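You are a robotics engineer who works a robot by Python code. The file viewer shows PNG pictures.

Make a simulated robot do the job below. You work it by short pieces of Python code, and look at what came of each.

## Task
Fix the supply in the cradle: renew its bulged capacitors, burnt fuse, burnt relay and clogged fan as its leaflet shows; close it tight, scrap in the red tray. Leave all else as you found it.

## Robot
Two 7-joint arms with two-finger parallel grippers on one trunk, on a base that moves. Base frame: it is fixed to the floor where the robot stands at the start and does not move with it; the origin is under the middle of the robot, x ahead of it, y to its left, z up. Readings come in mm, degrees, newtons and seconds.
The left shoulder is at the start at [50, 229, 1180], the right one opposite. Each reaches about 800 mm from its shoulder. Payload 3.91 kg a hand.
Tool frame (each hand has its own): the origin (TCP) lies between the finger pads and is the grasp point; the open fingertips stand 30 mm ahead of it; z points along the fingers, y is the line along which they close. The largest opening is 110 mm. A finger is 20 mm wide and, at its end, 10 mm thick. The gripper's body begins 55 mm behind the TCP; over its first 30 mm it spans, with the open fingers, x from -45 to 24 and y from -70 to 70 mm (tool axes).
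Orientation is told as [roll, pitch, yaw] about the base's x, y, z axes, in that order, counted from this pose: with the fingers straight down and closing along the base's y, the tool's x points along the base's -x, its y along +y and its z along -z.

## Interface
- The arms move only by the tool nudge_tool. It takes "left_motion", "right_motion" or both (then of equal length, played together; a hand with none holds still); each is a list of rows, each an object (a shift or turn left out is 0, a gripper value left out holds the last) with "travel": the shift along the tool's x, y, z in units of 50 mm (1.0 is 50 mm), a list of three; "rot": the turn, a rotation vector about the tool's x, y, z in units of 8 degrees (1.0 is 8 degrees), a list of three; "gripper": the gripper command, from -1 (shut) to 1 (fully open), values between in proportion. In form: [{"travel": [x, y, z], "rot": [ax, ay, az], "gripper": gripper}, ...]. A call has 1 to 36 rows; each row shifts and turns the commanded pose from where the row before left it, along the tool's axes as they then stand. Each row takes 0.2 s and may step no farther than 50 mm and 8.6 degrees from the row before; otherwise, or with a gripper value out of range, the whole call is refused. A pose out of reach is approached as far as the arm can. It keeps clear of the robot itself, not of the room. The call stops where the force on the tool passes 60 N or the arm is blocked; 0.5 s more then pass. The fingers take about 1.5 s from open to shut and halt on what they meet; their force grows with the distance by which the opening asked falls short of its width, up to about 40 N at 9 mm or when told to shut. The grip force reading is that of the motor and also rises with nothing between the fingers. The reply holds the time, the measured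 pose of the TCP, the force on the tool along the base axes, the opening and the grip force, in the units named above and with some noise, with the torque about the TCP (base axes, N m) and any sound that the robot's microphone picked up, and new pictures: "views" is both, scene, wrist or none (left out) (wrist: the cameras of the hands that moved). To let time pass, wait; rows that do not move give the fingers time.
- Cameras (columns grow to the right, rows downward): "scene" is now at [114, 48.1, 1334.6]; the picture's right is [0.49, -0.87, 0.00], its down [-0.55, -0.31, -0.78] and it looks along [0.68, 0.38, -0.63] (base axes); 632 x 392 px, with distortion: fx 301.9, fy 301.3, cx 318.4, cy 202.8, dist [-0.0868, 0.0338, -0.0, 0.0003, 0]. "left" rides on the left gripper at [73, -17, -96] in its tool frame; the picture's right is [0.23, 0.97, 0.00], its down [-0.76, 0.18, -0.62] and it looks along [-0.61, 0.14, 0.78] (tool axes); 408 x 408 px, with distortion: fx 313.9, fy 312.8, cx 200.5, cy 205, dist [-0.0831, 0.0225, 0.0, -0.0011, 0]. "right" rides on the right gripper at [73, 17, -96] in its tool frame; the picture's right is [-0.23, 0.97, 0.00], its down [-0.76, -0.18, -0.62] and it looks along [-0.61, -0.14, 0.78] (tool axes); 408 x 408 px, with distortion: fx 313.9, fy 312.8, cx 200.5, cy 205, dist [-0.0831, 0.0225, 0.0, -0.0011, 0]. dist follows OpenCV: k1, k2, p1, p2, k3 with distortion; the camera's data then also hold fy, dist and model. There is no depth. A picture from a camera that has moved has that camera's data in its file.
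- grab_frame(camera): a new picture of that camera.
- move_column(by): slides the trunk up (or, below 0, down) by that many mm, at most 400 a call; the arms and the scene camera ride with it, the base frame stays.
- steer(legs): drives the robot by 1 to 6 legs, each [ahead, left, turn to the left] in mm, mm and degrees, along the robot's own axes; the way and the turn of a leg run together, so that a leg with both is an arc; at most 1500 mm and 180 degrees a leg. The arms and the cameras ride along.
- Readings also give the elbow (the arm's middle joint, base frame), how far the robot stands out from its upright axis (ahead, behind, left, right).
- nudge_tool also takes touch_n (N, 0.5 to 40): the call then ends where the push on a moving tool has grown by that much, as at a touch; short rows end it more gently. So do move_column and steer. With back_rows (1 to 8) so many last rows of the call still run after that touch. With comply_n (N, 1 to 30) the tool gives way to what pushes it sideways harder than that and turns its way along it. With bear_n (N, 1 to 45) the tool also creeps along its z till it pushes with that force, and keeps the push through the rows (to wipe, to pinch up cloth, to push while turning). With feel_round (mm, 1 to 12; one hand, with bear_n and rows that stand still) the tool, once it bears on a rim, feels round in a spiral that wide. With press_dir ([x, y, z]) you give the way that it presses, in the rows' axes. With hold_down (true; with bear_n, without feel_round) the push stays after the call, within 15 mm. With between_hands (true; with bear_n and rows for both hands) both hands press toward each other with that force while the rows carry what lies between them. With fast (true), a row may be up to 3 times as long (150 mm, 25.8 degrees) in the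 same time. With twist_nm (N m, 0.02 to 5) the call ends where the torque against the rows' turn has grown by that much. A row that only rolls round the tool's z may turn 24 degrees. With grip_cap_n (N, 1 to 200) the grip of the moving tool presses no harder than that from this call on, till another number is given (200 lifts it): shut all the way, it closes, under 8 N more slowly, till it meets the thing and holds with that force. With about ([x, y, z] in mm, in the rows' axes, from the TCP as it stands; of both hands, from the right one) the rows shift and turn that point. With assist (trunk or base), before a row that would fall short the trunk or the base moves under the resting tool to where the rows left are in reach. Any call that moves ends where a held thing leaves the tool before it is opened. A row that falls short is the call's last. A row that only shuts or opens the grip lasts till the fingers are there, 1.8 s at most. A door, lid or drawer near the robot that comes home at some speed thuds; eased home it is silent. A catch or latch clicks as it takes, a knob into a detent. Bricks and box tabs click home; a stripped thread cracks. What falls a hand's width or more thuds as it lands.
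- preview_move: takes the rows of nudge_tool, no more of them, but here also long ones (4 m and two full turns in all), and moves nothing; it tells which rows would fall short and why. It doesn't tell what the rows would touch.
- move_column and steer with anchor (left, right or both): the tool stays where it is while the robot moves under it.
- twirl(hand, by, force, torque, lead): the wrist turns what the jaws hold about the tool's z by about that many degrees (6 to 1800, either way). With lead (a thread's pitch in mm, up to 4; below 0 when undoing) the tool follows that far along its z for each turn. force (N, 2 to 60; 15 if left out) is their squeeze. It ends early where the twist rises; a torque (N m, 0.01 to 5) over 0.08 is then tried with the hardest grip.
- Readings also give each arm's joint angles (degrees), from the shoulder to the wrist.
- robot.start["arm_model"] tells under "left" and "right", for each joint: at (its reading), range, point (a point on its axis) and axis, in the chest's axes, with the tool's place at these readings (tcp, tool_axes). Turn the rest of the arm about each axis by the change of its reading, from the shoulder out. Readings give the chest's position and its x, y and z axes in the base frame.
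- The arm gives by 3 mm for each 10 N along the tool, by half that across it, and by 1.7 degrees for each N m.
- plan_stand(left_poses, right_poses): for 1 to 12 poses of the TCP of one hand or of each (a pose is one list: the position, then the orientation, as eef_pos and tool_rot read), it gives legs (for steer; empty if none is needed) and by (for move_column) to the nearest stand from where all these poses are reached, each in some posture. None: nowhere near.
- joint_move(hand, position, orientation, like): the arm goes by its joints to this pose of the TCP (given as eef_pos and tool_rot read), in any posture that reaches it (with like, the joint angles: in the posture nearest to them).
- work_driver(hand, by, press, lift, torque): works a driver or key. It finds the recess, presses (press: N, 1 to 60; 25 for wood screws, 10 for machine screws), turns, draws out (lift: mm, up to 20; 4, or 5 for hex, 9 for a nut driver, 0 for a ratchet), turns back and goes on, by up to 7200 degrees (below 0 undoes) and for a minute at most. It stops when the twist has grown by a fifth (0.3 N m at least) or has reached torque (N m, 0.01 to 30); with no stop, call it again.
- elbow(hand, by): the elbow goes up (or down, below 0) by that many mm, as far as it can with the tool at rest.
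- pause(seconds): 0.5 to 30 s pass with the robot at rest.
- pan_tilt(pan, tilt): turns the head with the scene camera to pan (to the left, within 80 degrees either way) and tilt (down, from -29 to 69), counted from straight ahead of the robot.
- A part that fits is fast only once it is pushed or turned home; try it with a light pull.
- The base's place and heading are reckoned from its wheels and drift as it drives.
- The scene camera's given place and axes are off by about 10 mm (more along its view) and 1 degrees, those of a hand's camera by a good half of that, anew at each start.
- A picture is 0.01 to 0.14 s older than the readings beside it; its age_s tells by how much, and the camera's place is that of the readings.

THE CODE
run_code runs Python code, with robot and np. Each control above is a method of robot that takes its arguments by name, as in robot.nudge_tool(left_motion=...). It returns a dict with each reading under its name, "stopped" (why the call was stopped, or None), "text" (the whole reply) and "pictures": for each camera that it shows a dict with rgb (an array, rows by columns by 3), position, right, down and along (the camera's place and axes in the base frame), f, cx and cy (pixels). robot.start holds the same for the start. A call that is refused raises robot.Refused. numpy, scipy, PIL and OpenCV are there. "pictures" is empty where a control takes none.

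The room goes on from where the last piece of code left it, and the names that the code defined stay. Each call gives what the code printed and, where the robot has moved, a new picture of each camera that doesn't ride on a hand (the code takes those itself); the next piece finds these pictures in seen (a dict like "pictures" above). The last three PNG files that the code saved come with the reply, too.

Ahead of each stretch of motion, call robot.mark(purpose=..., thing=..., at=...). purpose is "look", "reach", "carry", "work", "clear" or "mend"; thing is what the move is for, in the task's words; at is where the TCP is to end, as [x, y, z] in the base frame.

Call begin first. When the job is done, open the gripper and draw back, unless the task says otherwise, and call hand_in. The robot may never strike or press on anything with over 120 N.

Request:
begin()

```text
The code runs in /workdir/runs/start0.
time: 0.0
left_eef_pos: [286.0, 392.9, 1238.8]
left_tool_rot: [0.1, 0.0, 0.1]
left_force: [-0.2, 0.9, 0.2]
left_torque: [0.0, -0.02, 0.02]
left_opening: 110.3
left_finger_force: 0.1
left_joint angles: [19.1, 122.2, 8.5, 110.5, 130.2, -103.7, 22.4]
left_elbow: [13.3, 491.5, 1346.6]
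right_eef_pos: [287.4, 33.6, 1180.6]
right_tool_rot: [0.1, 0.1, -0.1]
right_force: [0.4, 1.0, 0.0]
right_torque: [0.0, 0.01, -0.01]
right_opening: 109.9
right_finger_force: 0.1
right_joint angles: [115.2, 9.2, -76.7, 105.4, -61.1, 98.7, -78.5]
right_elbow: [328.5, -259.5, 1315.0]
trunk travel left (down, up): [-400.0, 103.0]
robot x, y, heading: [1.4, -2.5, 0.1]
stands out: [393.0, 295.0, 562.0, 316.0]
chest position: [-0.1, -0.3, 1180.0]
chest axes: [[1.0, 0.0, 0.0], [0.0, 1.0, 0.0], [0.0, 0.0, 1.0]]
head pan, tilt: [29.6, 39.0]
at 0 s; pictures: scene
```

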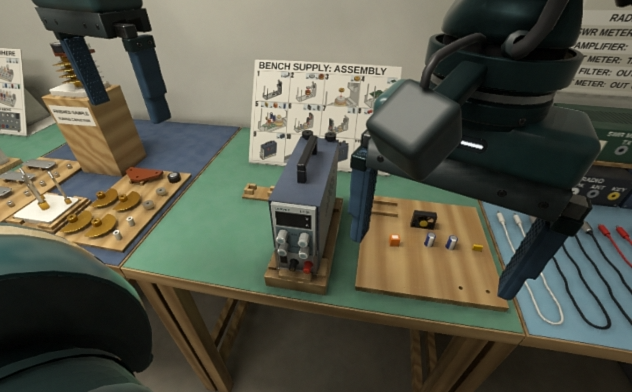

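```python
from PIL import Image
import json
print(robot.start.keys())
print(robot.start['text'])
print(robot.start['arm_model'])
def save(p,name,s=2):
    im=Image.fromarray(p['rgb']); im=im.resize((im.width*s,im.height*s),Image.LANCZOS); im.save(name)
P={}
for c in ['scene','left','right']:
    r=robot.grab_frame(camera=c)
    print(r.keys())
    p=r['pictures'][c]; P[c]=p
    print({k:v for k,v in p.items() if k!='rgb'})
    save(p,c+'.png',2)
```

```text
dict_keys(['stopped', 'text', 'time', 'left_eef_pos', 'left_tool_rot', 'left_force', 'left_torque', 'left_opening', 'left_finger_force', 'left_joint angles', 'left_elbow', 'right_eef_pos', 'right_tool_rot', 'right_force', 'right_torque', 'right_opening', 'right_finger_force', 'right_joint angles', 'right_elbow', 'trunk travel left (down, up)', 'robot x, y, heading', 'stands out', 'chest position', 'chest axes', 'head pan, tilt', 'pictures', 'arm_model'])
time: 0.0
left_eef_pos: [286.0, 392.9, 1238.8]
left_tool_rot: [0.1, 0.0, 0.1]
left_force: [-0.2, 0.9, 0.2]
left_torque: [0.0, -0.02, 0.02]
left_opening: 110.3
left_finger_force: 0.1
left_joint angles: [19.1, 122.2, 8.5, 110.5, 130.2, -103.7, 22.4]
left_elbow: [13.3, 491.5, 1346.6]
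right_eef_pos: [287.4, 33.6, 1180.6]
right_tool_rot: [0.1, 0.1, -0.1]
right_force: [0.4, 1.0, 0.0]
right_torque: [0.0, 0.01, -0.01]
right_opening: 109.9
right_finger_force: 0.1
right_joint angles: [115.2, 9.2, -76.7, 105.4, -61.1, 98.7, -78.5]
right_elbow: [328.5, -259.5, 1315.0]
trunk travel left (down, up): [-400.0, 103.0]
robot x, y, heading: [1.4, -2.5, 0.1]
stands out: [393.0, 295.0, 562.0, 316.0]
chest position: [-0.1, -0.3, 1180.0]
chest axes: [[1.0, 0.0, 0.0], [0.0, 1.0, 0.0], [0.0, 0.0, 1.0]]
head pan, tilt: [29.6, 39.0]
{'left': {'at': [19.1, 122.23, 8.51, 110.5, 130.22, -103.7, 22.41], 'range': [[-66.0, 170.0], [-23.0, 147.0], [-147.0, 147.0], [2.0, 144.0], [-164.0, 164.0], [-115.0, 115.0], [-172.0, 172.0]], 'point': [[50.0, 164.6, 0.0], [50.0, 229.0, 0.0], [33.8, 307.7, 46.9], [13.8, 489.6, 165.1], [103.0, 469.4, 200.4], [286.2, 393.9, 248.8], [286.2, 393.9, 193.8]], 'axis': [[0.0, -1.0, 0.0], [0.945, 0.0, 0.3272], [0.1745, -0.8459, -0.504], [0.4136, 0.5275, -0.7421], [-0.8981, 0.3701, -0.2374], [-0.3812, -0.9245, 0.0006], [-0.0003, 0.0008, 1.0]], 'slides': [False, False, False, False, False, False, False], 'tcp': [286.3, 393.7, 58.8], 'tool_axes': [[-1.0, 0.0, -0.0003], [0.0, 1.0, -0.0008], [0.0003, -0.0008, -1.0]]}, 'right': {'at': [115.23, 9.16, -76.73, 105.37, -61.1, 98.67, -78.51], 'range': [[-66.0, 170.0], [-23.0, 147.0], [-147.0, 147.0], [2.0, 144.0], [-164.0, 164.0], [-115.0, 115.0], [-172.0, 172.0]], 'point': [[50.0, -164.6, 0.0], [50.0, -229.0, 0.0], [133.1, -243.8, 39.1], [327.7, -259.1, 135.9], [326.3, -164.1, 160.1], [286.4, 33.5, 191.2], [286.4, 33.6, 136.2]], 'axis': [[0.0, -1.0, 0.0], [0.4263, 0.0, -0.9046], [0.8931, -0.1592, 0.4208], [-0.4479, -0.2266, 0.8649], [-0.1959, 0.9687, 0.1523], [-0.9802, -0.1981, -0.0007], [0.0003, 0.0017, -1.0]], 'slides':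 [False, False, False, False, False, False, False], 'tcp': [286.5, 33.8, 1.2], 'tool_axes': [[-1.0, 0.0011, -0.0003], [0.0011, 1.0, 0.0017], [0.0003, 0.0017, -1.0]]}}
dict_keys(['stopped', 'text', 'taken', 'pictures'])
{'position': array([ 114. ,   48.1, 1334.6]), 'right': array([ 0.4938, -0.8696,  0.    ]), 'down': array([-0.5473, -0.3108, -0.7771]), 'along': array([ 0.6757,  0.3837, -0.6294]), 'f': 301.9, 'cx': 318.4, 'cy': 202.8, 'fy': 301.3, 'dist': array([-0.0868,  0.0338, -0.    ,  0.0003,  0.    ]), 'model': 'radial', 'age_s': 0.117}
dict_keys(['stopped', 'text', 'taken', 'pictures'])
{'position': array([ 213.8,  375.9, 1333. ]), 'right': array([-2.275e-01,  9.737e-01, -7.000e-04]), 'down': array([0.7609, 0.1782, 0.6239]), 'along': array([ 0.6077,  0.1415, -0.7815]), 'f': 313.9, 'cx': 200.5, 'cy': 205.0, 'fy': 312.8, 'dist': array([-0.0831,  0.0225,  0.    , -0.0011,  0.    ]), 'model': 'radial', 'age_s': 0.114}
dict_keys(['stopped', 'text', 'taken', 'pictures'])
{'position': array([ 212.9,   49.7, 1276.1]), 'right': array([0.2285, 0.9736, 0.0014]), 'down': array([ 0.7609, -0.1795,  0.6236]), 'along': array([ 0.6073, -0.1414, -0.7818]), 'f': 313.9, 'cx': 200.5, 'cy': 205.0, 'fy': 312.8, 'dist': array([-0.0831,  0.0225,  0.    , -0.0011,  0.    ]), 'model': 'radial', 'age_s': 0.102}
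at 0 s; pictures: scene.png, left.png, right.png
```

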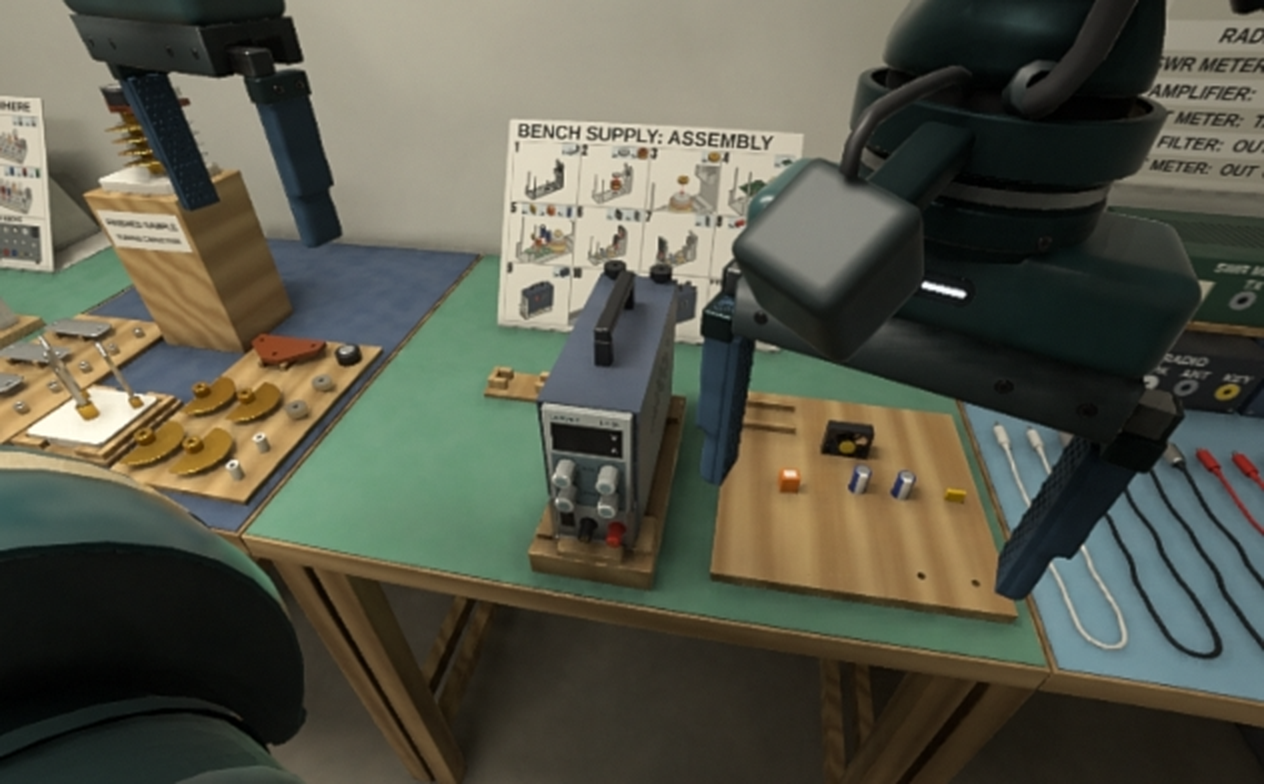

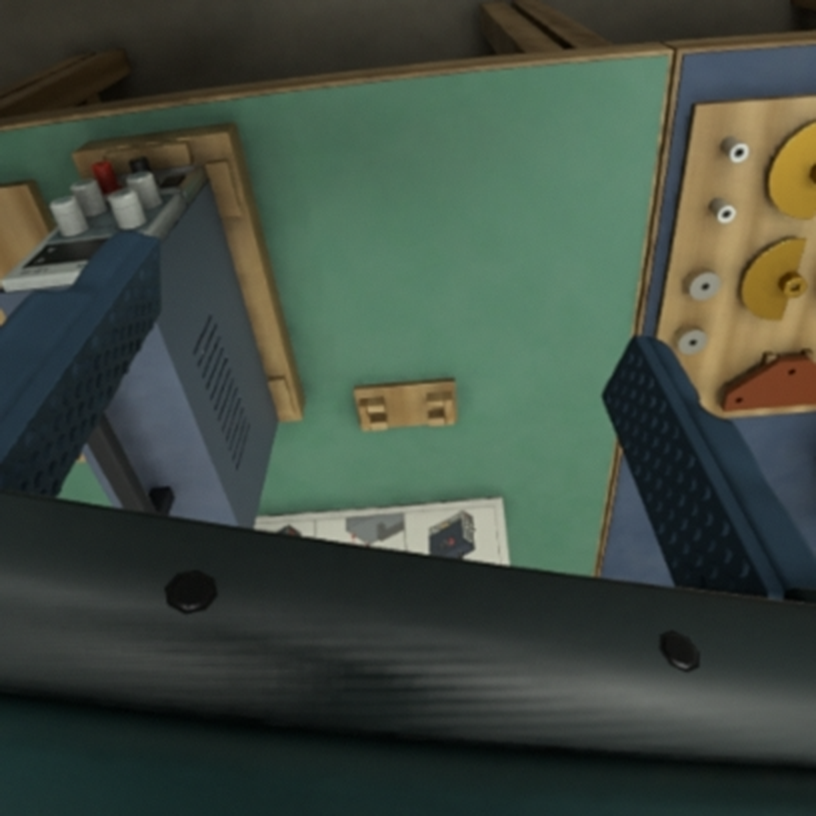

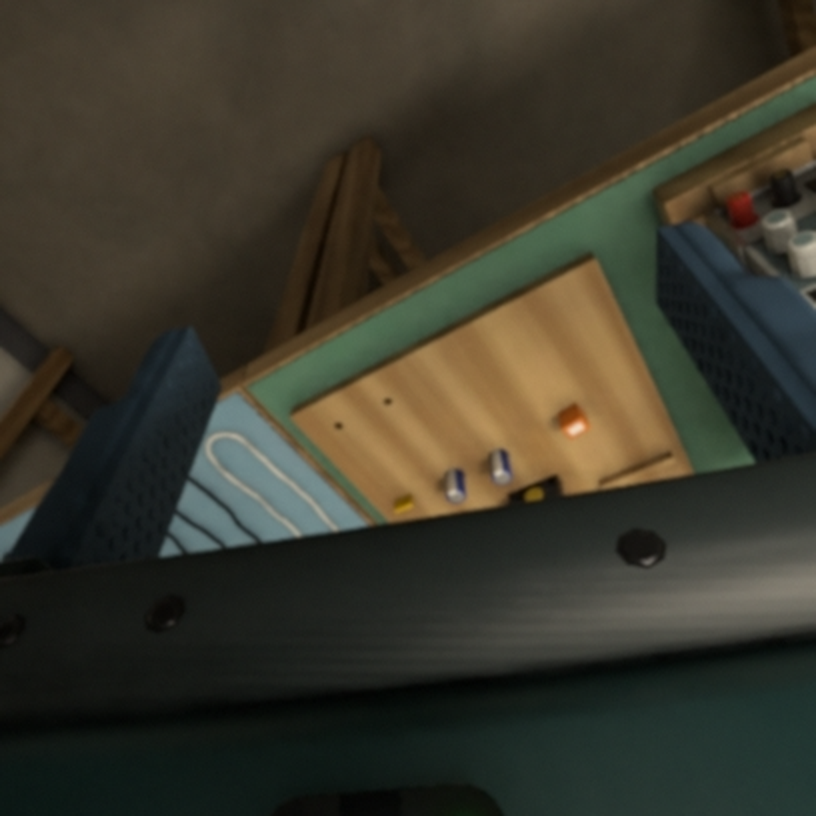

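```python
import cv2
from scipy.spatial.transform import Rotation as Rot
def grab(c,n=1):
    ps=[robot.grab_frame(camera=c)['pictures'][c] for i in range(n)]
    p=dict(ps[-1]); p['rgb']=np.clip(np.mean([q['rgb'].astype(float) for q in ps],0),0,255).astype(np.uint8)
    return p
def crop(p,box,name,s=6):
    im=Image.fromarray(p['rgb']).crop(box); im=im.resize((im.width*s,im.height*s),Image.BICUBIC); im.save(name)
def Kof(p): return np.array([[p['f'],0,p['cx']],[0,p['fy'],p['cy']],[0,0,1.]])
def ray(p,u,v):
    x=cv2.undistortPoints(np.array([[[u,v]]],float),Kof(p),np.array(p['dist'],float))[0,0]
    d=x[0]*p['right']+x[1]*p['down']+p['along']; return d/np.linalg.norm(d)
def onz(p,u,v,z):
    d=ray(p,u,v); return p['position']+d*(z-p['position'][2])/d[2]
def proj(p,X):
    X=np.atleast_2d(np.array(X,float))-p['position']
    c=np.stack([X@p['right'],X@p['down'],X@p['along']],1)
    return cv2.projectPoints(c,np.zeros(3),np.zeros(3),Kof(p),np.array(p['dist'],float))[0][:,0]
def tri(obs):
    A=np.zeros((3,3));b=np.zeros(3)
    for p,u,v in obs:
        d=ray(p,u,v);M=np.eye(3)-np.outer(d,d);A+=M;b+=M@p['position']
    X=np.linalg.solve(A,b)
    return X,[np.round(proj(p,X)[0]-[u,v],1) for p,u,v in obs]
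S0=grab('scene',6); L0=grab('left',4); R0=grab('right',4)
crop(S0,(240,50,410,185),'a.png',7)
crop(S0,(230,120,380,305),'b.png',6)
crop(S0,(345,180,520,320),'c.png',6)
print('red post',tri([(S0,308,267),(L0,52,87),(R0,370,104)]))
print('hole',tri([(S0,487.5,291.5),(R0,169,213)]),tri([(S0,460.5,288),(R0,194,200.5)]))
print('corner',tri([(S0,122,268),(L0,336,23)]))
```

```text
red post (array([382.5042654 , 217.45885692, 931.65818625]), [array([1.6, 3.9]), array([-0.8,  1.9]), array([5.8, 0.5])])
hole (array([448.87589479, -43.68539625, 973.23879894]), [array([ 2.3, -0.7]), array([ 1.6, -2.1])]) (array([443.51281512,  -9.53145686, 964.68049781]), [array([ 2.6, -0.4]), array([ 2.2, -2. ])])
corner (array([234.4843961 , 558.745019  , 880.39231913]), [array([-2.2,  1. ]), array([-2.3,  2.8])])
at 0 s; pictures: a.png, b.png, c.png
```

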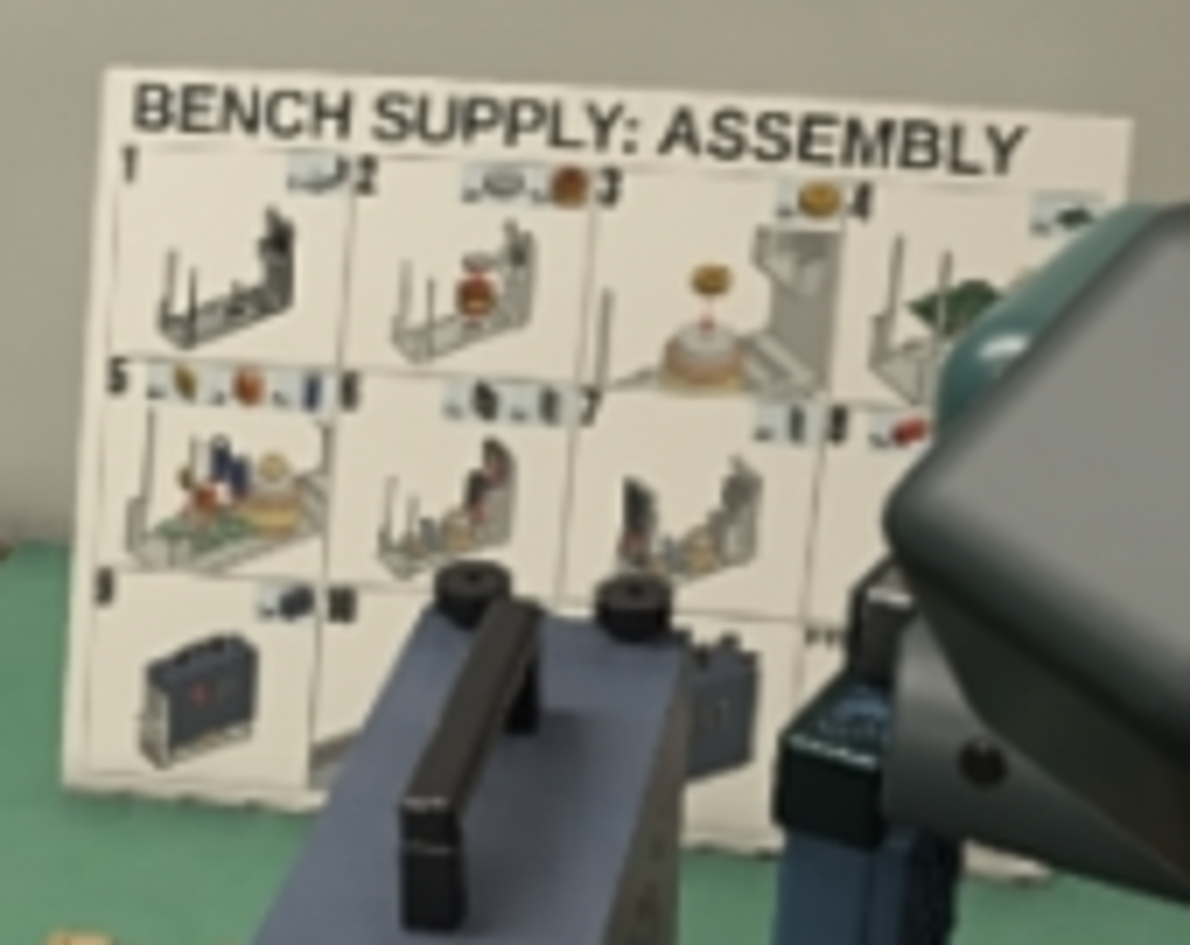

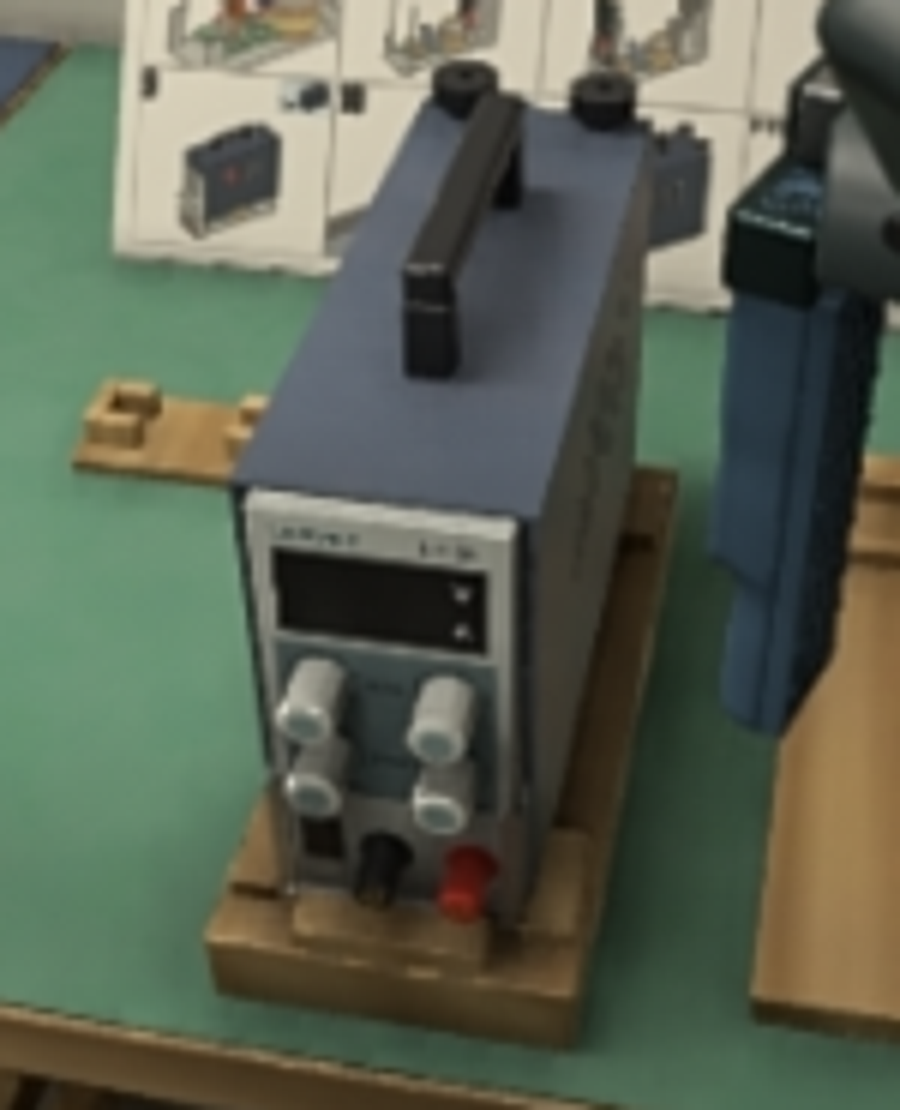

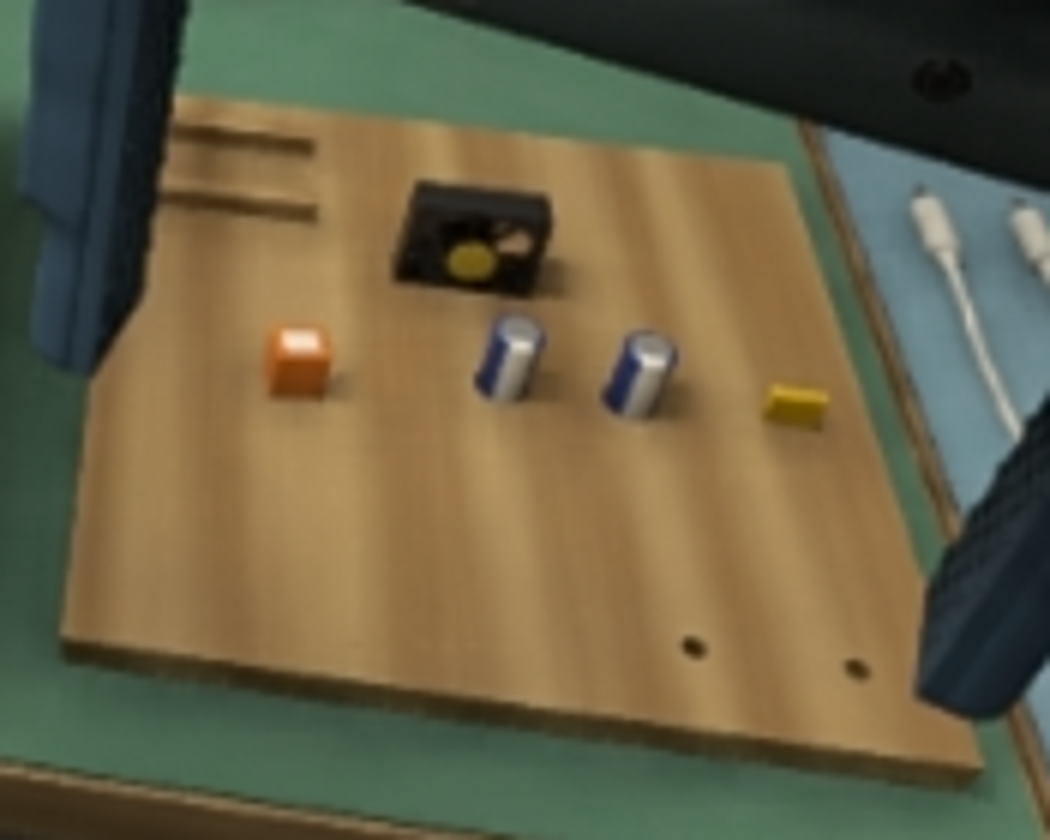

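```python
def ortho(p,z,x0,x1,y0,y1,s=1.0):
    xs=np.arange(x1,x0,-1/s); ys=np.arange(y1,y0,-1/s)
    X,Y=np.meshgrid(xs,ys,indexing='ij')
    pts=np.stack([X,Y,np.full_like(X,z)],-1).reshape(-1,3)
    uv=proj(p,pts).reshape(X.shape+(2,)).astype(np.float32)
    c=(pts-p['position'])@p['along']; 
    rr=np.hypot((pts-p['position'])@p['right'],(pts-p['position'])@p['down'])/np.maximum(c,1e-6)
    im=cv2.remap(p['rgb'],uv[...,0],uv[...,1],cv2.INTER_CUBIC)
    im[((c<=0)|(rr>1.6)).reshape(X.shape)]=0
    return im
for z in (880,900,920):
    print(z,[np.round(onz(S0,u,v,z)) for u,v in [(122,268),(523,336),(240,128)]], np.round(onz(L0,336,23,z)),np.round(onz(R0,122,192,z)))
ims=[ortho(p,900,150,950,-300,700,0.6) for p in (S0,L0,R0)]
Image.fromarray(np.hstack(ims)).save('a.png')
```

```text
880 [array([238., 558., 880.]), array([ 469., -125.,  880.]), array([829., 770., 880.])] [231. 560. 880.] [ 467. -136.  880.]
900 [array([233., 535., 900.]), array([ 454., -117.,  900.]), array([798., 739., 900.])] [230. 552. 900.] [ 454. -126.  900.]
920 [array([227., 513., 920.]), array([ 438., -110.,  920.]), array([766., 707., 920.])] [229. 544. 920.] [ 441. -117.  920.]
at 0 s; pictures: a.png
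```

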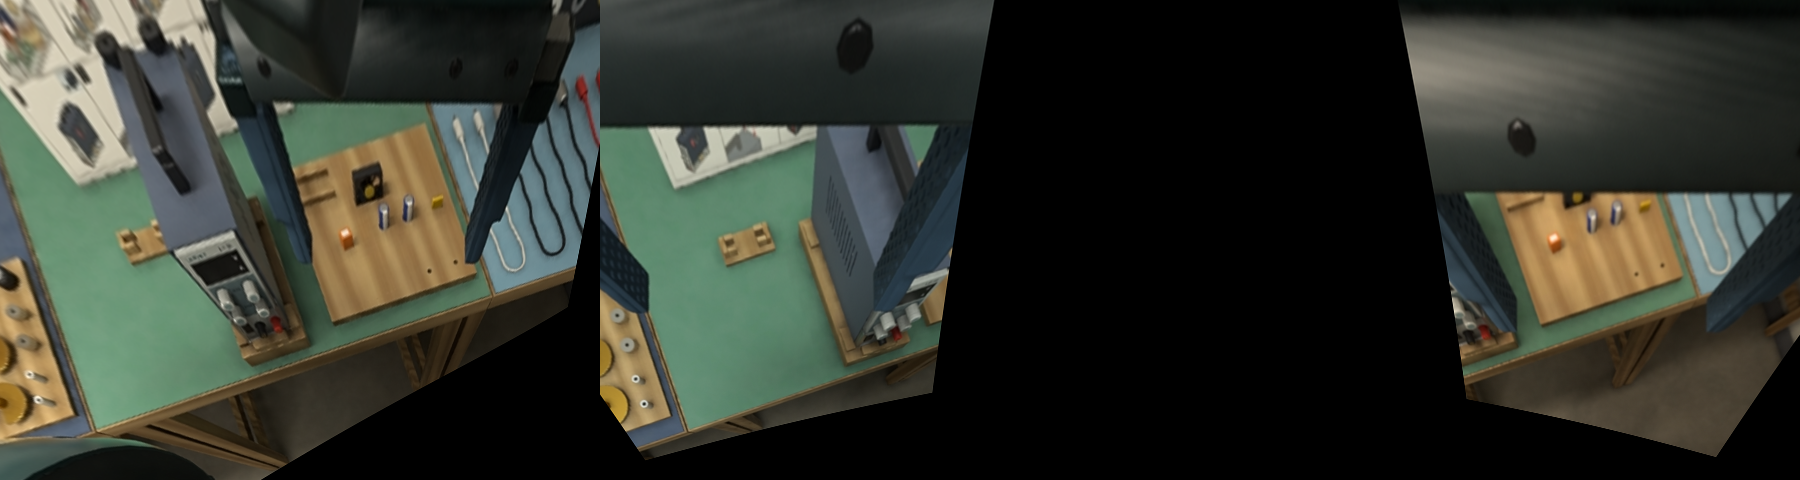

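```python
np.set_printoptions(precision=1,suppress=True,linewidth=160)
print('leaflet BL',tri([(S0,249,162),(L0,251,249.5)]))
print('holder',tri([(S0,242,197.5),(L0,228,190)]))
print('cradle FL top',tri([(S0,264.5,276),(L0,117,62)]))
print('cradle FR top',tri([(S0,327.5,284),(L0,37,76),(R0,328,95)]))
print('knob UR',tri([(S0,302.5,243),(L0,32,101)]))
th=np.radians(18.6); eu=np.array([np.cos(th),np.sin(th),0]); ev=np.array([-np.sin(th),np.cos(th),0])
def uv(X): return np.array([X@eu,X@ev,X[2]])
for z in (1060,1080,1100):
    print(z,[uv(onz(S0,u,v,z)) for u,v in [(269,201),(320,206.5),(338,142),(302,136)]])
for n,(u,v) in dict(FL=(122,268),FR=(523,336),BL=(240,128),leafBL=(249,162),boardFL=(355.5,290),boardFR=(508,310),boardBR=(475,207),cradFL=(265.5,286),cradFR=(326,294)).items():
    print(n,uv(onz(S0,u,v,885)))
```

```text
leaflet BL (array([657.1, 586. , 884.6]), [array([-0.5,  0.7]), array([-0.4,  1.1])])
holder (array([523.2, 497.1, 881.3]), [array([-0.6,  0.7]), array([-0.6,  1.1])])
cradle FL top (array([344.6, 291.6, 905.8]), [array([-2.5,  2.4]), array([-2. ,  4.1])])
cradle FR top (array([383.5, 182.6, 898. ]), [array([0.4, 7. ]), array([-2. ,  0.5]), array([7.5, 5.9])])
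knob UR (array([ 372.2,  223.3, 1003.4]), [array([-0.7,  0.9]), array([-0.6,  1.5])])
1060 [array([ 446.5,  145.4, 1060. ]), array([ 448.4,   70. , 1060. ]), array([ 647.2,   72.3, 1060. ]), array([ 658.9,  146.7, 1060. ])]
1080 [array([ 423. ,  135.5, 1080. ]), array([ 424.7,   65.6, 1080. ]), array([ 609.1,   67.7, 1080. ]), array([ 619.9,  136.7, 1080. ])]
1100 [array([ 399.5,  125.6, 1100. ]), array([ 401. ,   61.2, 1100. ]), array([ 570.9,   63.1, 1100. ]), array([ 580.9,  126.7, 1100. ])]
FL [400.6 447.5 885. ]
FR [ 401.7 -265.1  885. ]
BL [1021.7  460.6  885. ]
leafBL [812.9 345.5 885. ]
boardFL [441.7   4.8 885. ]
boardFR [ 446.5 -254.   885. ]
boardBR [ 723.6 -253.2  885. ]
cradFL [419.3 162.5 885. ]
cradFR [423.9  54.2 885. ]
at 0 s; pictures: none, as the robot has not moved
```

```python
R0m=np.diag([-1.,1,-1])
def Rof(rpy): return Rot.from_euler('xyz',rpy,degrees=True).as_matrix()@R0m
def rpyof(R): return Rot.from_matrix(R@R0m).as_euler('xyz',degrees=True)
ST=dict(robot.start)
def upd(r):
    for k,v in r.items():
        if k!='pictures': ST[k]=v
    return r
def pose(h): return np.array(ST[h+'_eef_pos'],float),Rof(ST[h+'_tool_rot'])
def brief(r,h=None):
    hs=[h] if h else ['left','right']
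    print('t',r.get('time'),'stopped:',r.get('stopped'))
    for h in hs:
        if h+'_eef_pos' in r: print(' ',h,r[h+'_eef_pos'],r[h+'_tool_rot'],'F',r[h+'_force'],'T',r[h+'_torque'],'open',r[h+'_opening'],'ff',r[h+'_finger_force'],'q',r[h+'_joint angles'])
    known=('time','left_','right_','trunk travel','robot x','stands out','chest','head pan')
    for l in r['text'].split('\n'):
        if not l.startswith(known): print('  >',l)
def g_of(mm): return float(np.clip(mm/55.-1,-1,1))
def path(p0,R0_,wps,v=40,w=8,blend=30,n=None,ease=True):
    """wps: list of (pos,R or None). returns dense blended poses, sampled to rows"""
    Ps=[np.array(p0,float)];Rs=[R0_]
    for p,R in wps:
        Ps.append(np.array(p,float) if p is not None else Ps[-1]);Rs.append(R if R is not None else Rs[-1])
    D=[];Q=[]
    N=200
    def at(i,t):
        rv=Rot.from_matrix(Rs[i].T@Rs[i+1]).as_rotvec()
        return Ps[i]+(Ps[i+1]-Ps[i])*t, Rs[i]@Rot.from_rotvec(rv*t).as_matrix()
    m=len(Ps)-1
    L=[max(np.linalg.norm(Ps[i+1]-Ps[i]),1e-6) for i in range(m)]
    fr=[min(0.45,blend/l) for l in L]
    for i in range(m):
        a=fr[i] if i>0 else 0; b=1-fr[i] if i<m-1 else 1
        for t in np.linspace(a,b,N):
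            p,R=at(i,t);D.append(p);Q.append(R)
        if i<m-1:
            for t in np.linspace(0,1,60):
                pa,Ra=at(i,b+(1-b)*t);pb,Rb=at(i+1,fr[i+1]*t)
                D.append(pa+(pb-pa)*t);Q.append(Ra@Rot.from_rotvec(Rot.from_matrix(Ra.T@Rb).as_rotvec()*t).as_matrix())
    D=np.array(D);Qr=Rot.from_matrix(np.array(Q))
    ds=np.maximum(np.linalg.norm(np.diff(D,axis=0),axis=1)/v,np.degrees((Qr[:-1].inv()*Qr[1:]).magnitude())/w)+1e-9
    s=np.r_[0,np.cumsum(ds)];T=s[-1]
    if n is None: n=max(1,int(np.ceil(T+(1.0 if (ease and T>1) else 0)-1e-3)))
    wt=np.ones(n)
    if ease and n>=3: wt[0]=wt[-1]=0.5
    ss=np.cumsum(wt)/wt.sum()*T
    from scipy.spatial.transform import Slerp
    sl=Slerp(s,Qr)
    return [(np.array([np.interp(x,s,D[:,k]) for k in range(3)]),sl(min(x,T)).as_matrix()) for x in ss]
def torows(p0,R0_,poses,grip=None):
    rows=[];p,R=p0,R0_
    for q,Q in poses:
        rows.append(dict(travel=[float(x) for x in R.T@(q-p)/50],rot=[float(x) for x in np.degrees(Rot.from_matrix(R.T@Q).as_rotvec())/8]))
        p,R=q,Q
    if grip is not None: rows[0]['gripper']=g_of(grip)
    return rows
def plan(h,wps,grip=None,**k):
    p,R=pose(h); return torows(p,R,path(p,R,wps,**k),grip)
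def go(h,wps,grip=None,v=40,w=8,blend=30,hold=0,quiet=False,**k):
    rows=plan(h,wps,grip,v=v,w=w,blend=blend)+[{'travel':[0,0,0]}]*hold
    r=upd(robot.nudge_tool(**{h+'_motion':rows},**k))
    if not quiet: brief(r,h)
    return r
def prev(h,wps,**k):
    r=robot.preview_move(**{h+'_motion':plan(h,wps,**k)}); print(r['text']); return r
tgt=[320,-230,1200]
prev('right',[(tgt,Rof([0,0,0]))])
robot.mark(purpose='look',thing='leaflet and red tray (hand out of the view, toward the spares)',at=tgt)
r=go('right',[(tgt,Rof([0,0,0]))])
print(r['text'])
S1=grab('scene',6); save(S1,'a.png',2)
```

```text
every row is in reach
t 2.1 stopped: None
  right [319.9, -228.5, 1199.0] [0.2, 0.1, 0.0] F [-0.5, -0.2, -0.7] T [-0.02, 0.03, 0.01] open 109.9 ff 0.0 q [120.5, 58.1, -81.4, 119.5, -57.2, 110.4, -111.2]
  > right joints allow a turn about the tool's z of: [300.0, -60.0]
time: 2.1
left_eef_pos: [286.0, 393.2, 1238.8]
left_tool_rot: [0.0, 0.0, 0.1]
left_force: [0.1, 0.4, 0.4]
left_torque: [0.0, 0.01, -0.01]
left_opening: 110.3
left_finger_force: 0.1
left_joint angles: [19.1, 122.2, 8.5, 110.5, 130.2, -103.7, 22.4]
left_elbow: [13.3, 491.5, 1346.6]
right_eef_pos: [319.9, -228.5, 1199.0]
right_tool_rot: [0.2, 0.1, 0.0]
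right_force: [-0.5, -0.2, -0.7]
right_torque: [-0.02, 0.03, 0.01]
right_opening: 109.9
right_finger_force: 0.0
right_joint angles: [120.5, 58.1, -81.4, 119.5, -57.2, 110.4, -111.2]
right_elbow: [204.6, -480.8, 1275.3]
right joints allow a turn about the tool's z of: [300.0, -60.0]
trunk travel left (down, up): [-400.0, 103.0]
robot x, y, heading: [1.4, -2.5, 0.1]
stands out: [365.0, 295.0, 562.0, 545.0]
chest position: [-0.1, -0.1, 1179.8]
chest axes: [[1.0, 0.0, 0.0], [0.0, 1.0, -0.0002], [0.0, 0.0002, 1.0]]
head pan, tilt: [29.6, 39.0]
at 2 s; pictures: scene, a.png
```

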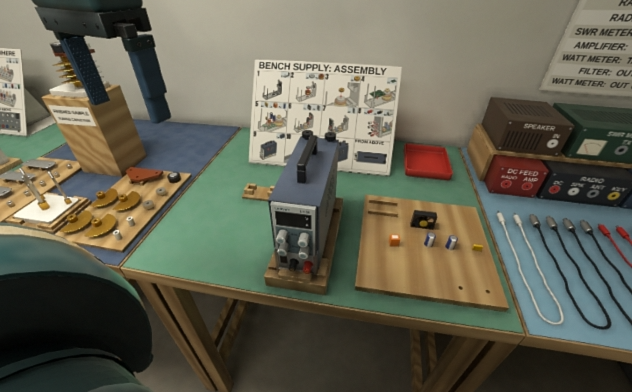

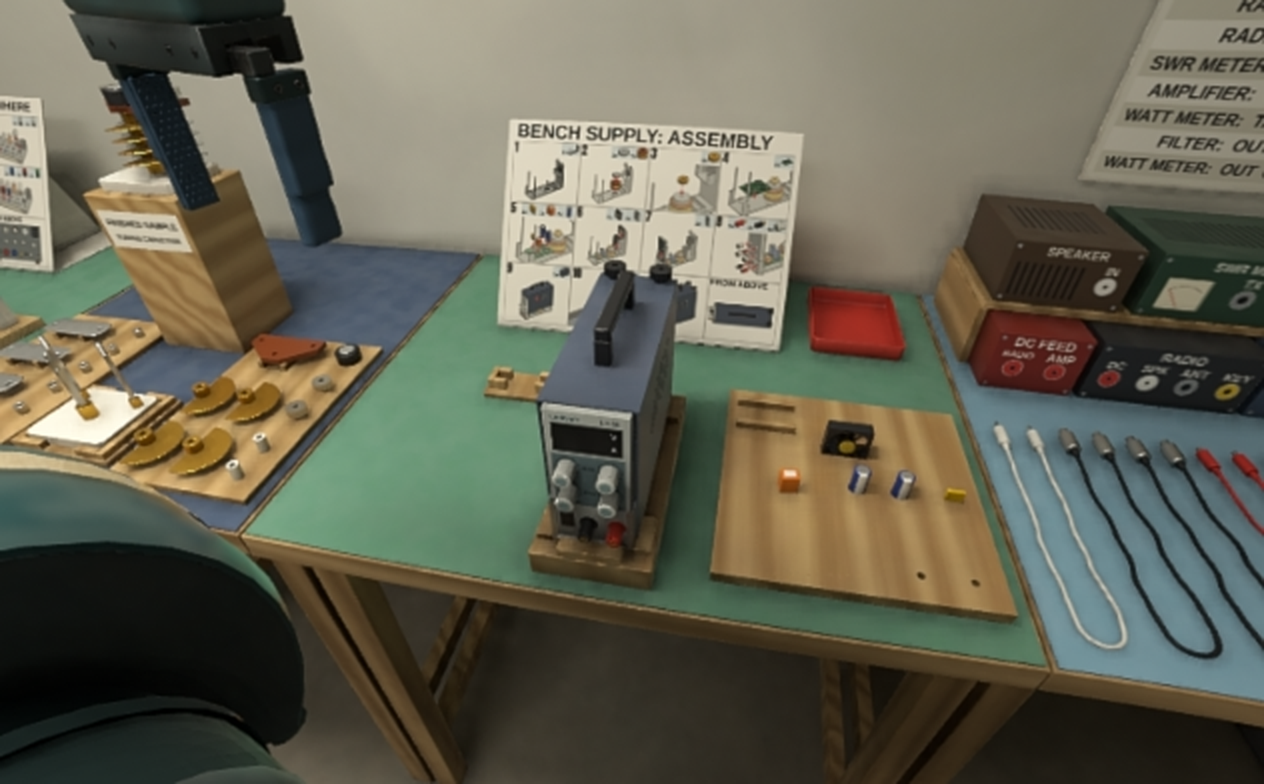

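```python
crop(S1,(240,50,410,185),'a.png',7)
for n,(u,v) in dict(trayFL=(405,174),trayFR=(451,177),trayBL=(405,145),trayBR=(445,147)).items():
    print(n,uv(onz(S1,u,v,900)))
for n,(u,v) in dict(relay=(395,245),cap1=(429,245),cap2=(450.5,248),fuse=(477,250),fan=(423,228),rail=(383,213),rail2=(383,203),h1=(460.5,288),h2=(487.5,291.5)).items():
    print(n,uv(onz(S1,u,v,895)))
def xy(u,v,z): return eu*u+ev*v+np.array([0,0,z])
def PP(u,v,z,rpy=(0,0,0)): return [float(x) for x in xy(u,v,z)]+[rpy[0],rpy[1],rpy[2]+18.6]
r=robot.plan_stand(left_poses=[PP(640,130,1090),PP(640,80,1090),PP(560,105,1290),PP(540,300,1090)],right_poses=[PP(850,-150,960),PP(630,105,1030),PP(500,105,950),PP(580,-220,920)])
print(r)
```

```text
trayFL [810.8 -87.7 900. ]
trayFR [ 820.8 -206.8  900. ]
trayBL [974.2 -93.  900. ]
trayBR [ 987.4 -213.5  900. ]
relay [554.1 -61.6 895. ]
cap1 [ 566.6 -129.   895. ]
cap2 [ 566. -171.  895.]
fuse [ 569.9 -223.2  895. ]
fan [ 614.8 -120.6  895. ]
rail [647.9 -35.3 895. ]
rail2 [683.8 -34.3 895. ]
h1 [ 470.9 -175.6  895. ]
h2 [ 471.4 -221.7  895. ]
{'stopped': None, 'text': 'legs: [[225.0, 75.0, 0.0], [0.0, 0.0, 30.0]]\nby: 0.0', 'legs': [[225.0, 75.0, 0.0], [0.0, 0.0, 30.0]], 'by': 0.0, 'pictures': {}}
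at 2 s; pictures: scene, a.png
```

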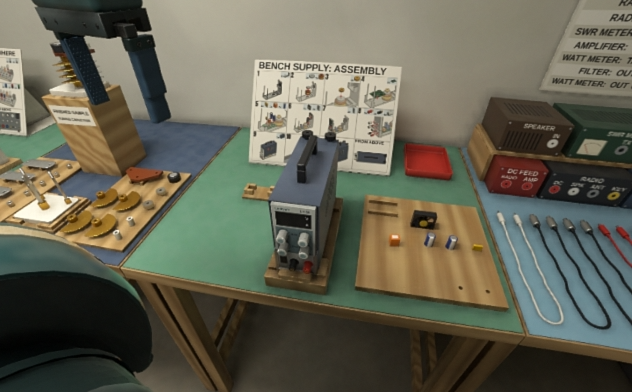

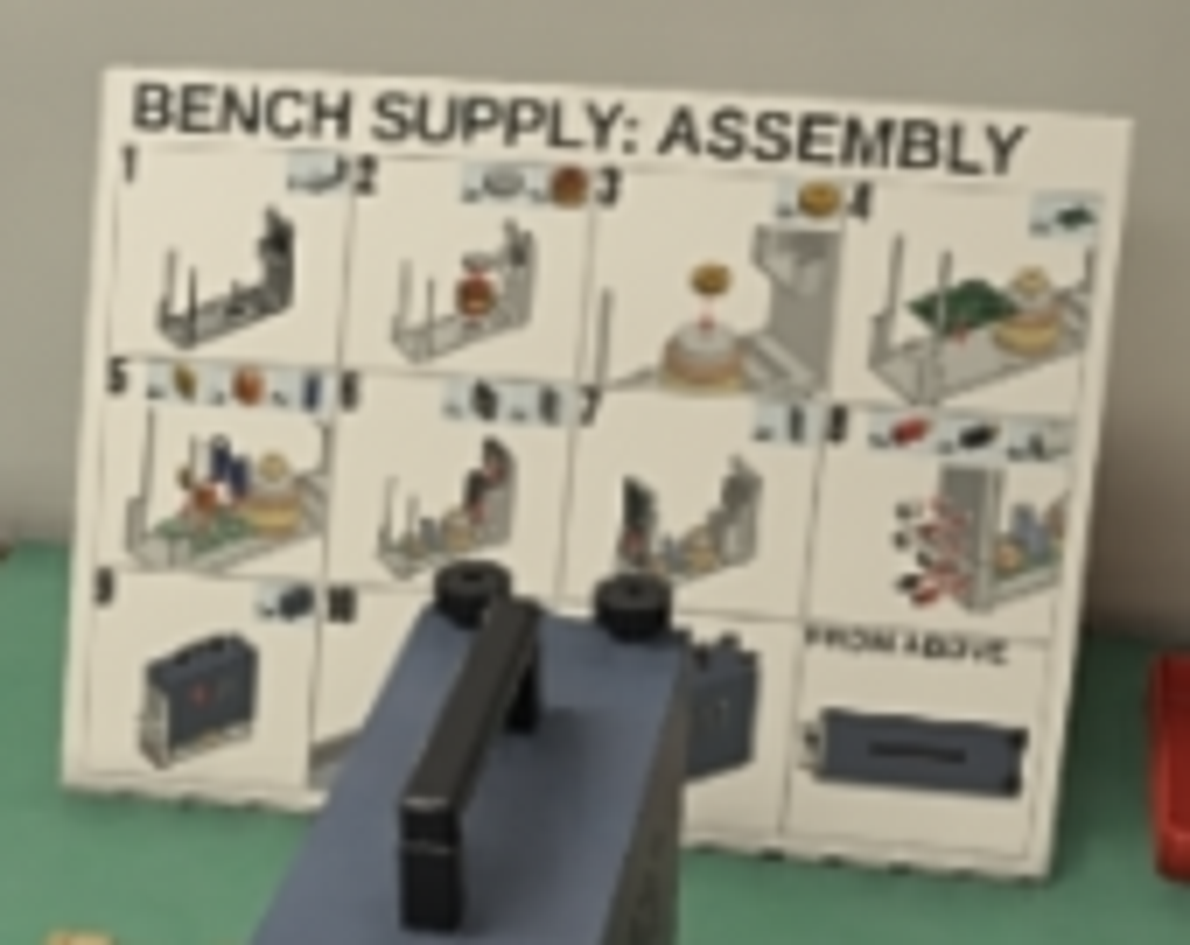

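```python
robot.mark(purpose='look',thing='floor in front of the bench and the supply',at=ST['right_eef_pos'])
r=upd(robot.pan_tilt(pan=0,tilt=54))
S2=grab('scene',4); save(S2,'a.png',2); print({k:v for k,v in S2.items() if k!='rgb'})
```

```text
{'position': array([ 111.2,    0.1, 1310.7]), 'right': array([ 0., -1.,  0.]), 'down': array([-0.8, -0. , -0.6]), 'along': array([ 0.6,  0. , -0.8]), 'f': 301.9, 'cx': 318.4, 'cy': 202.8, 'fy': 301.3, 'dist': array([-0.1,  0. , -0. ,  0. ,  0. ]), 'model': 'radial', 'age_s': 0.127}
at 3 s; pictures: scene, a.png
```

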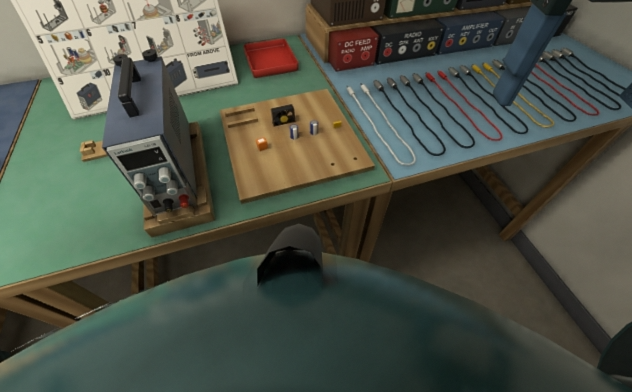

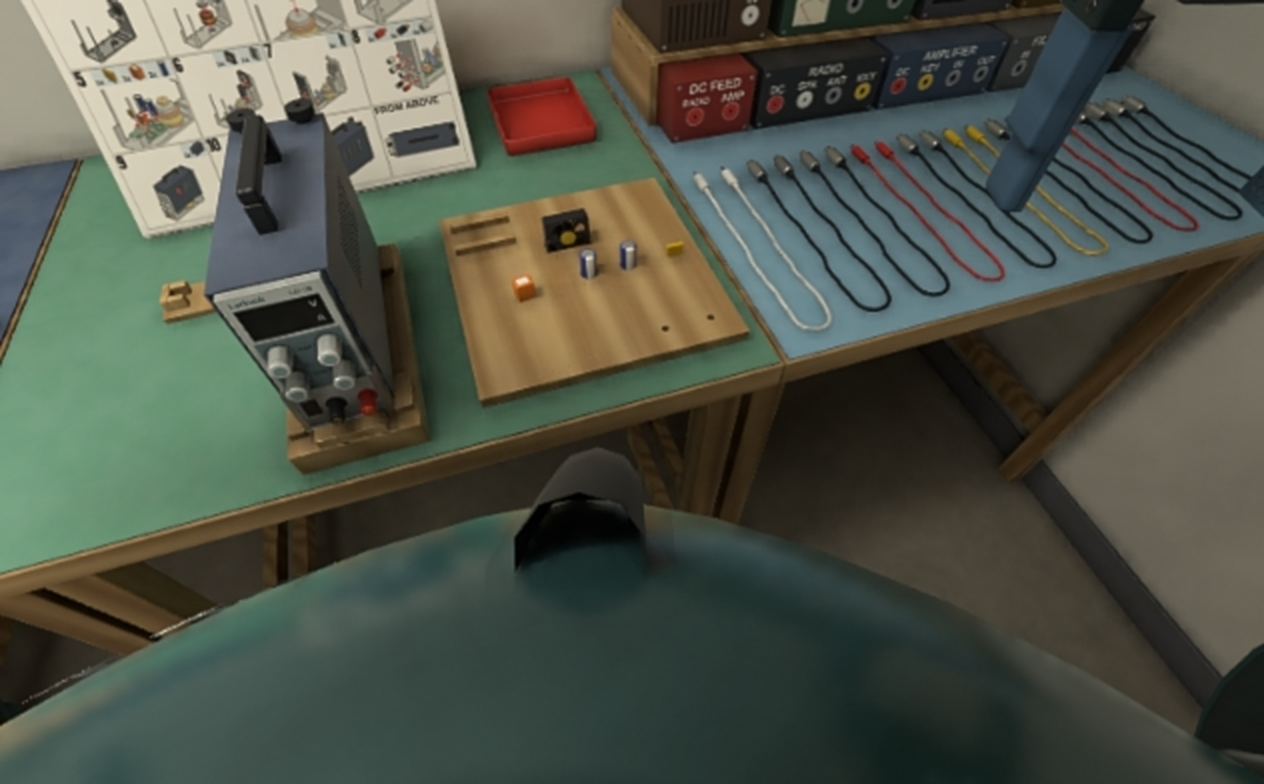

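```python
print('foot R0',[uv(onz(R0,u,v,0)) for u,v in [(176,72),(188,71),(165,80)]])
for z in (875,880,885,890):
    a=onz(S2,391,182,z);b=onz(S2,0,287,z);c=onz(S1,122,268,z);d=onz(S1,523,336,z)
    print(z,uv(a),uv(b),uv(c),uv(d),np.degrees(np.arctan2(a[0]-b[0],b[1]-a[1])),np.degrees(np.arctan2(d[0]-c[0],c[1]-d[1])))
def draw(p,segs,name,s=2,box=None):
    im=np.array(Image.fromarray(p['rgb']).resize((p['rgb'].shape[1]*s,p['rgb'].shape[0]*s),Image.BICUBIC))
    for sg in segs:
        a,b=np.array(sg[0],float),np.array(sg[1],float); col=sg[2] if len(sg)>2 else (255,0,255)
        q=(proj(p,a+np.linspace(0,1,12)[:,None]*(b-a))+0.5)*s-0.5
        cv2.polylines(im,[np.int32(q*16)],False,col,1,cv2.LINE_AA,4)
    im=Image.fromarray(im)
    if box: im=im.crop([x*s for x in box])
    im.save(name)
segs=[(xy(u,v,0),xy(u,v,850)) for u,v in [(430,-210),(430,392)]]
draw(S1,segs,'a.png'); draw(R0,segs,'b.png')
```

```text
foot R0 [array([ 463.2, -283.9,    0. ]), array([ 484.9, -241.8,    0. ]), array([ 465.7, -338.7,    0. ])]
875 [ 407.  -281.1  875. ] [408.7 385.2 875. ] [406.5 457.2 875. ] [ 407.8 -270.9  875. ] 18.452329932729963 18.70462869224461
880 [ 403.5 -278.2  880. ] [405.2 380.4 880. ] [403.4 452.4 880. ] [ 404.7 -267.8  880. ] 18.45232993272996 18.70462869224461
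885 [ 400.1 -275.4  885. ] [401.8 375.5 885. ] [400.3 447.5 885. ] [ 401.6 -264.8  885. ] 18.452329932729963 18.704628692244608
890 [ 396.6 -272.6  890. ] [398.3 370.7 890. ] [397.2 442.6 890. ] [ 398.5 -261.7  890. ] 18.45232993272996 18.70462869224462
at 3 s; pictures: a.png, b.png
```

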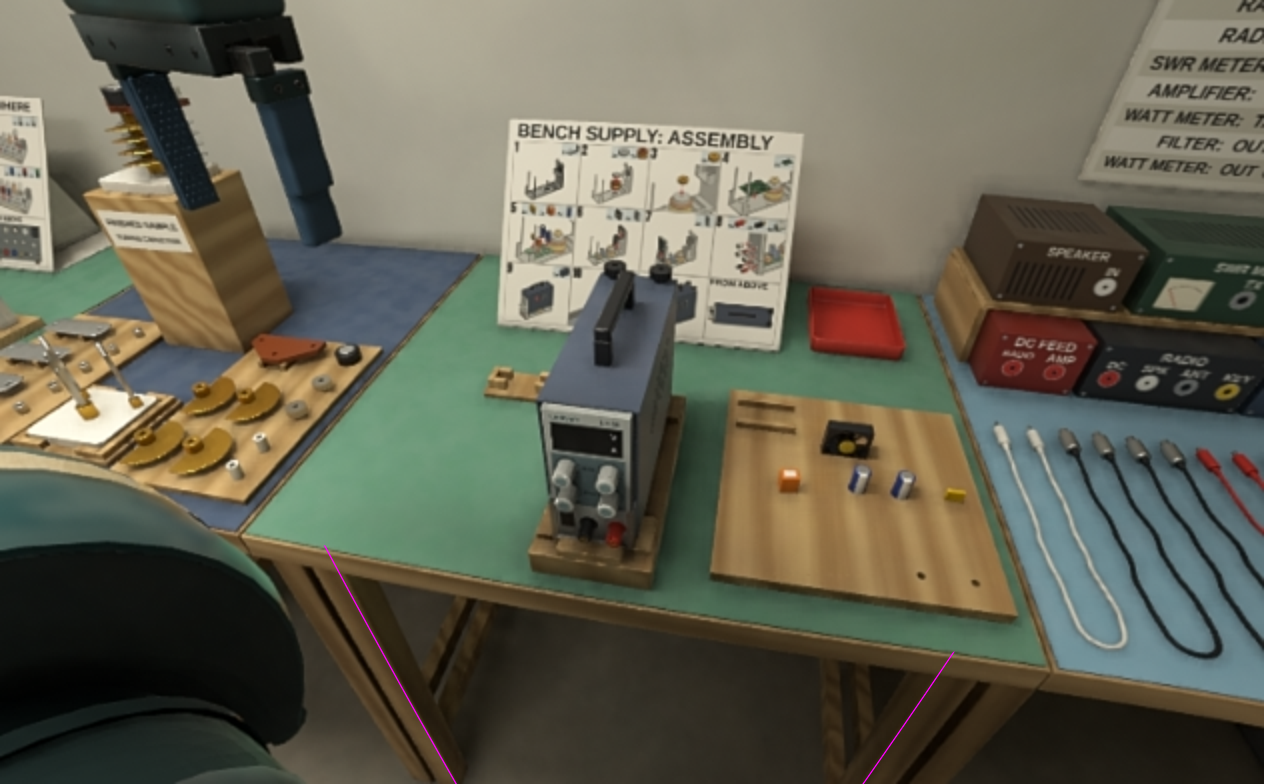

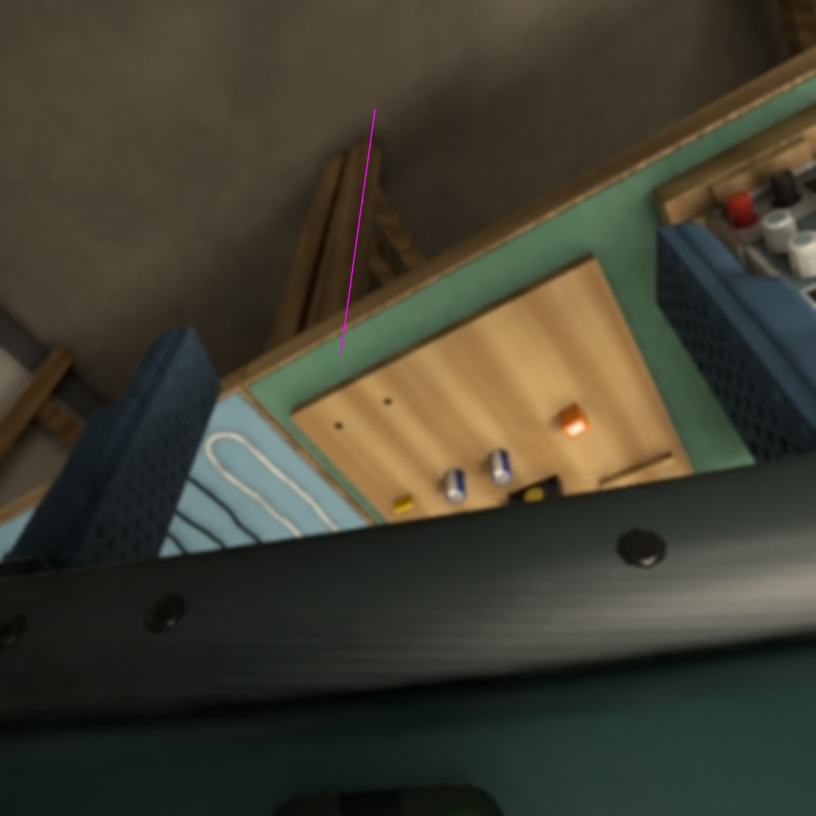

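```python
d=xy(125,55,0)[:2]-np.array([1.4,-2.5]); t=np.radians(18.5)
c,s=np.cos(-t/2),np.sin(-t/2); al=np.array([[c,-s],[s,c]])@d/np.sinc(t/2/np.pi)
print(al)
robot.mark(purpose='reach',thing='supply in the cradle (stand square to the bench)',at=[float(x) for x in xy(445,-175,1200)])
r=upd(robot.steer(legs=[[float(al[0]),float(al[1]),18.5]]))
print(r['text'])
S3=grab('scene',6); save(S3,'a.png',2)
L3=grab('left',4); R3=grab('right',4); save(L3,'b.png'); save(R3,'c.png')
```

```text
[113.9  77.6]
time: 5.3
left_eef_pos: [247.3, 558.2, 1238.5]
left_tool_rot: [0.0, 0.0, 18.3]
left_force: [-0.3, -0.1, -1.0]
left_torque: [0.0, 0.02, -0.01]
left_opening: 110.3
left_finger_force: 0.1
left_joint angles: [19.1, 122.3, 8.5, 110.5, 130.2, -103.7, 22.4]
left_elbow: [-42.1, 565.9, 1343.7]
right_eef_pos: [476.1, -21.7, 1199.8]
right_tool_rot: [0.1, 0.0, 18.2]
right_force: [0.3, 0.2, 0.6]
right_torque: [-0.03, 0.02, 0.02]
right_opening: 109.9
right_finger_force: 0.0
right_joint angles: [120.5, 58.2, -81.4, 119.6, -57.2, 110.4, -111.2]
right_elbow: [443.9, -298.9, 1274.4]
trunk travel left (down, up): [-400.0, 103.0]
robot x, y, heading: [96.7, 92.0, 18.2]
stands out: [365.0, 295.0, 562.0, 545.0]
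chest position: [100.7, 94.2, 1178.8]
chest axes: [[0.9494, 0.3141, -0.0003], [-0.3141, 0.9494, -0.0003], [0.0001, 0.0004, 1.0]]
head pan, tilt: [0.0, 54.1]
at 5 s; pictures: scene, a.png, b.png, c.png
```

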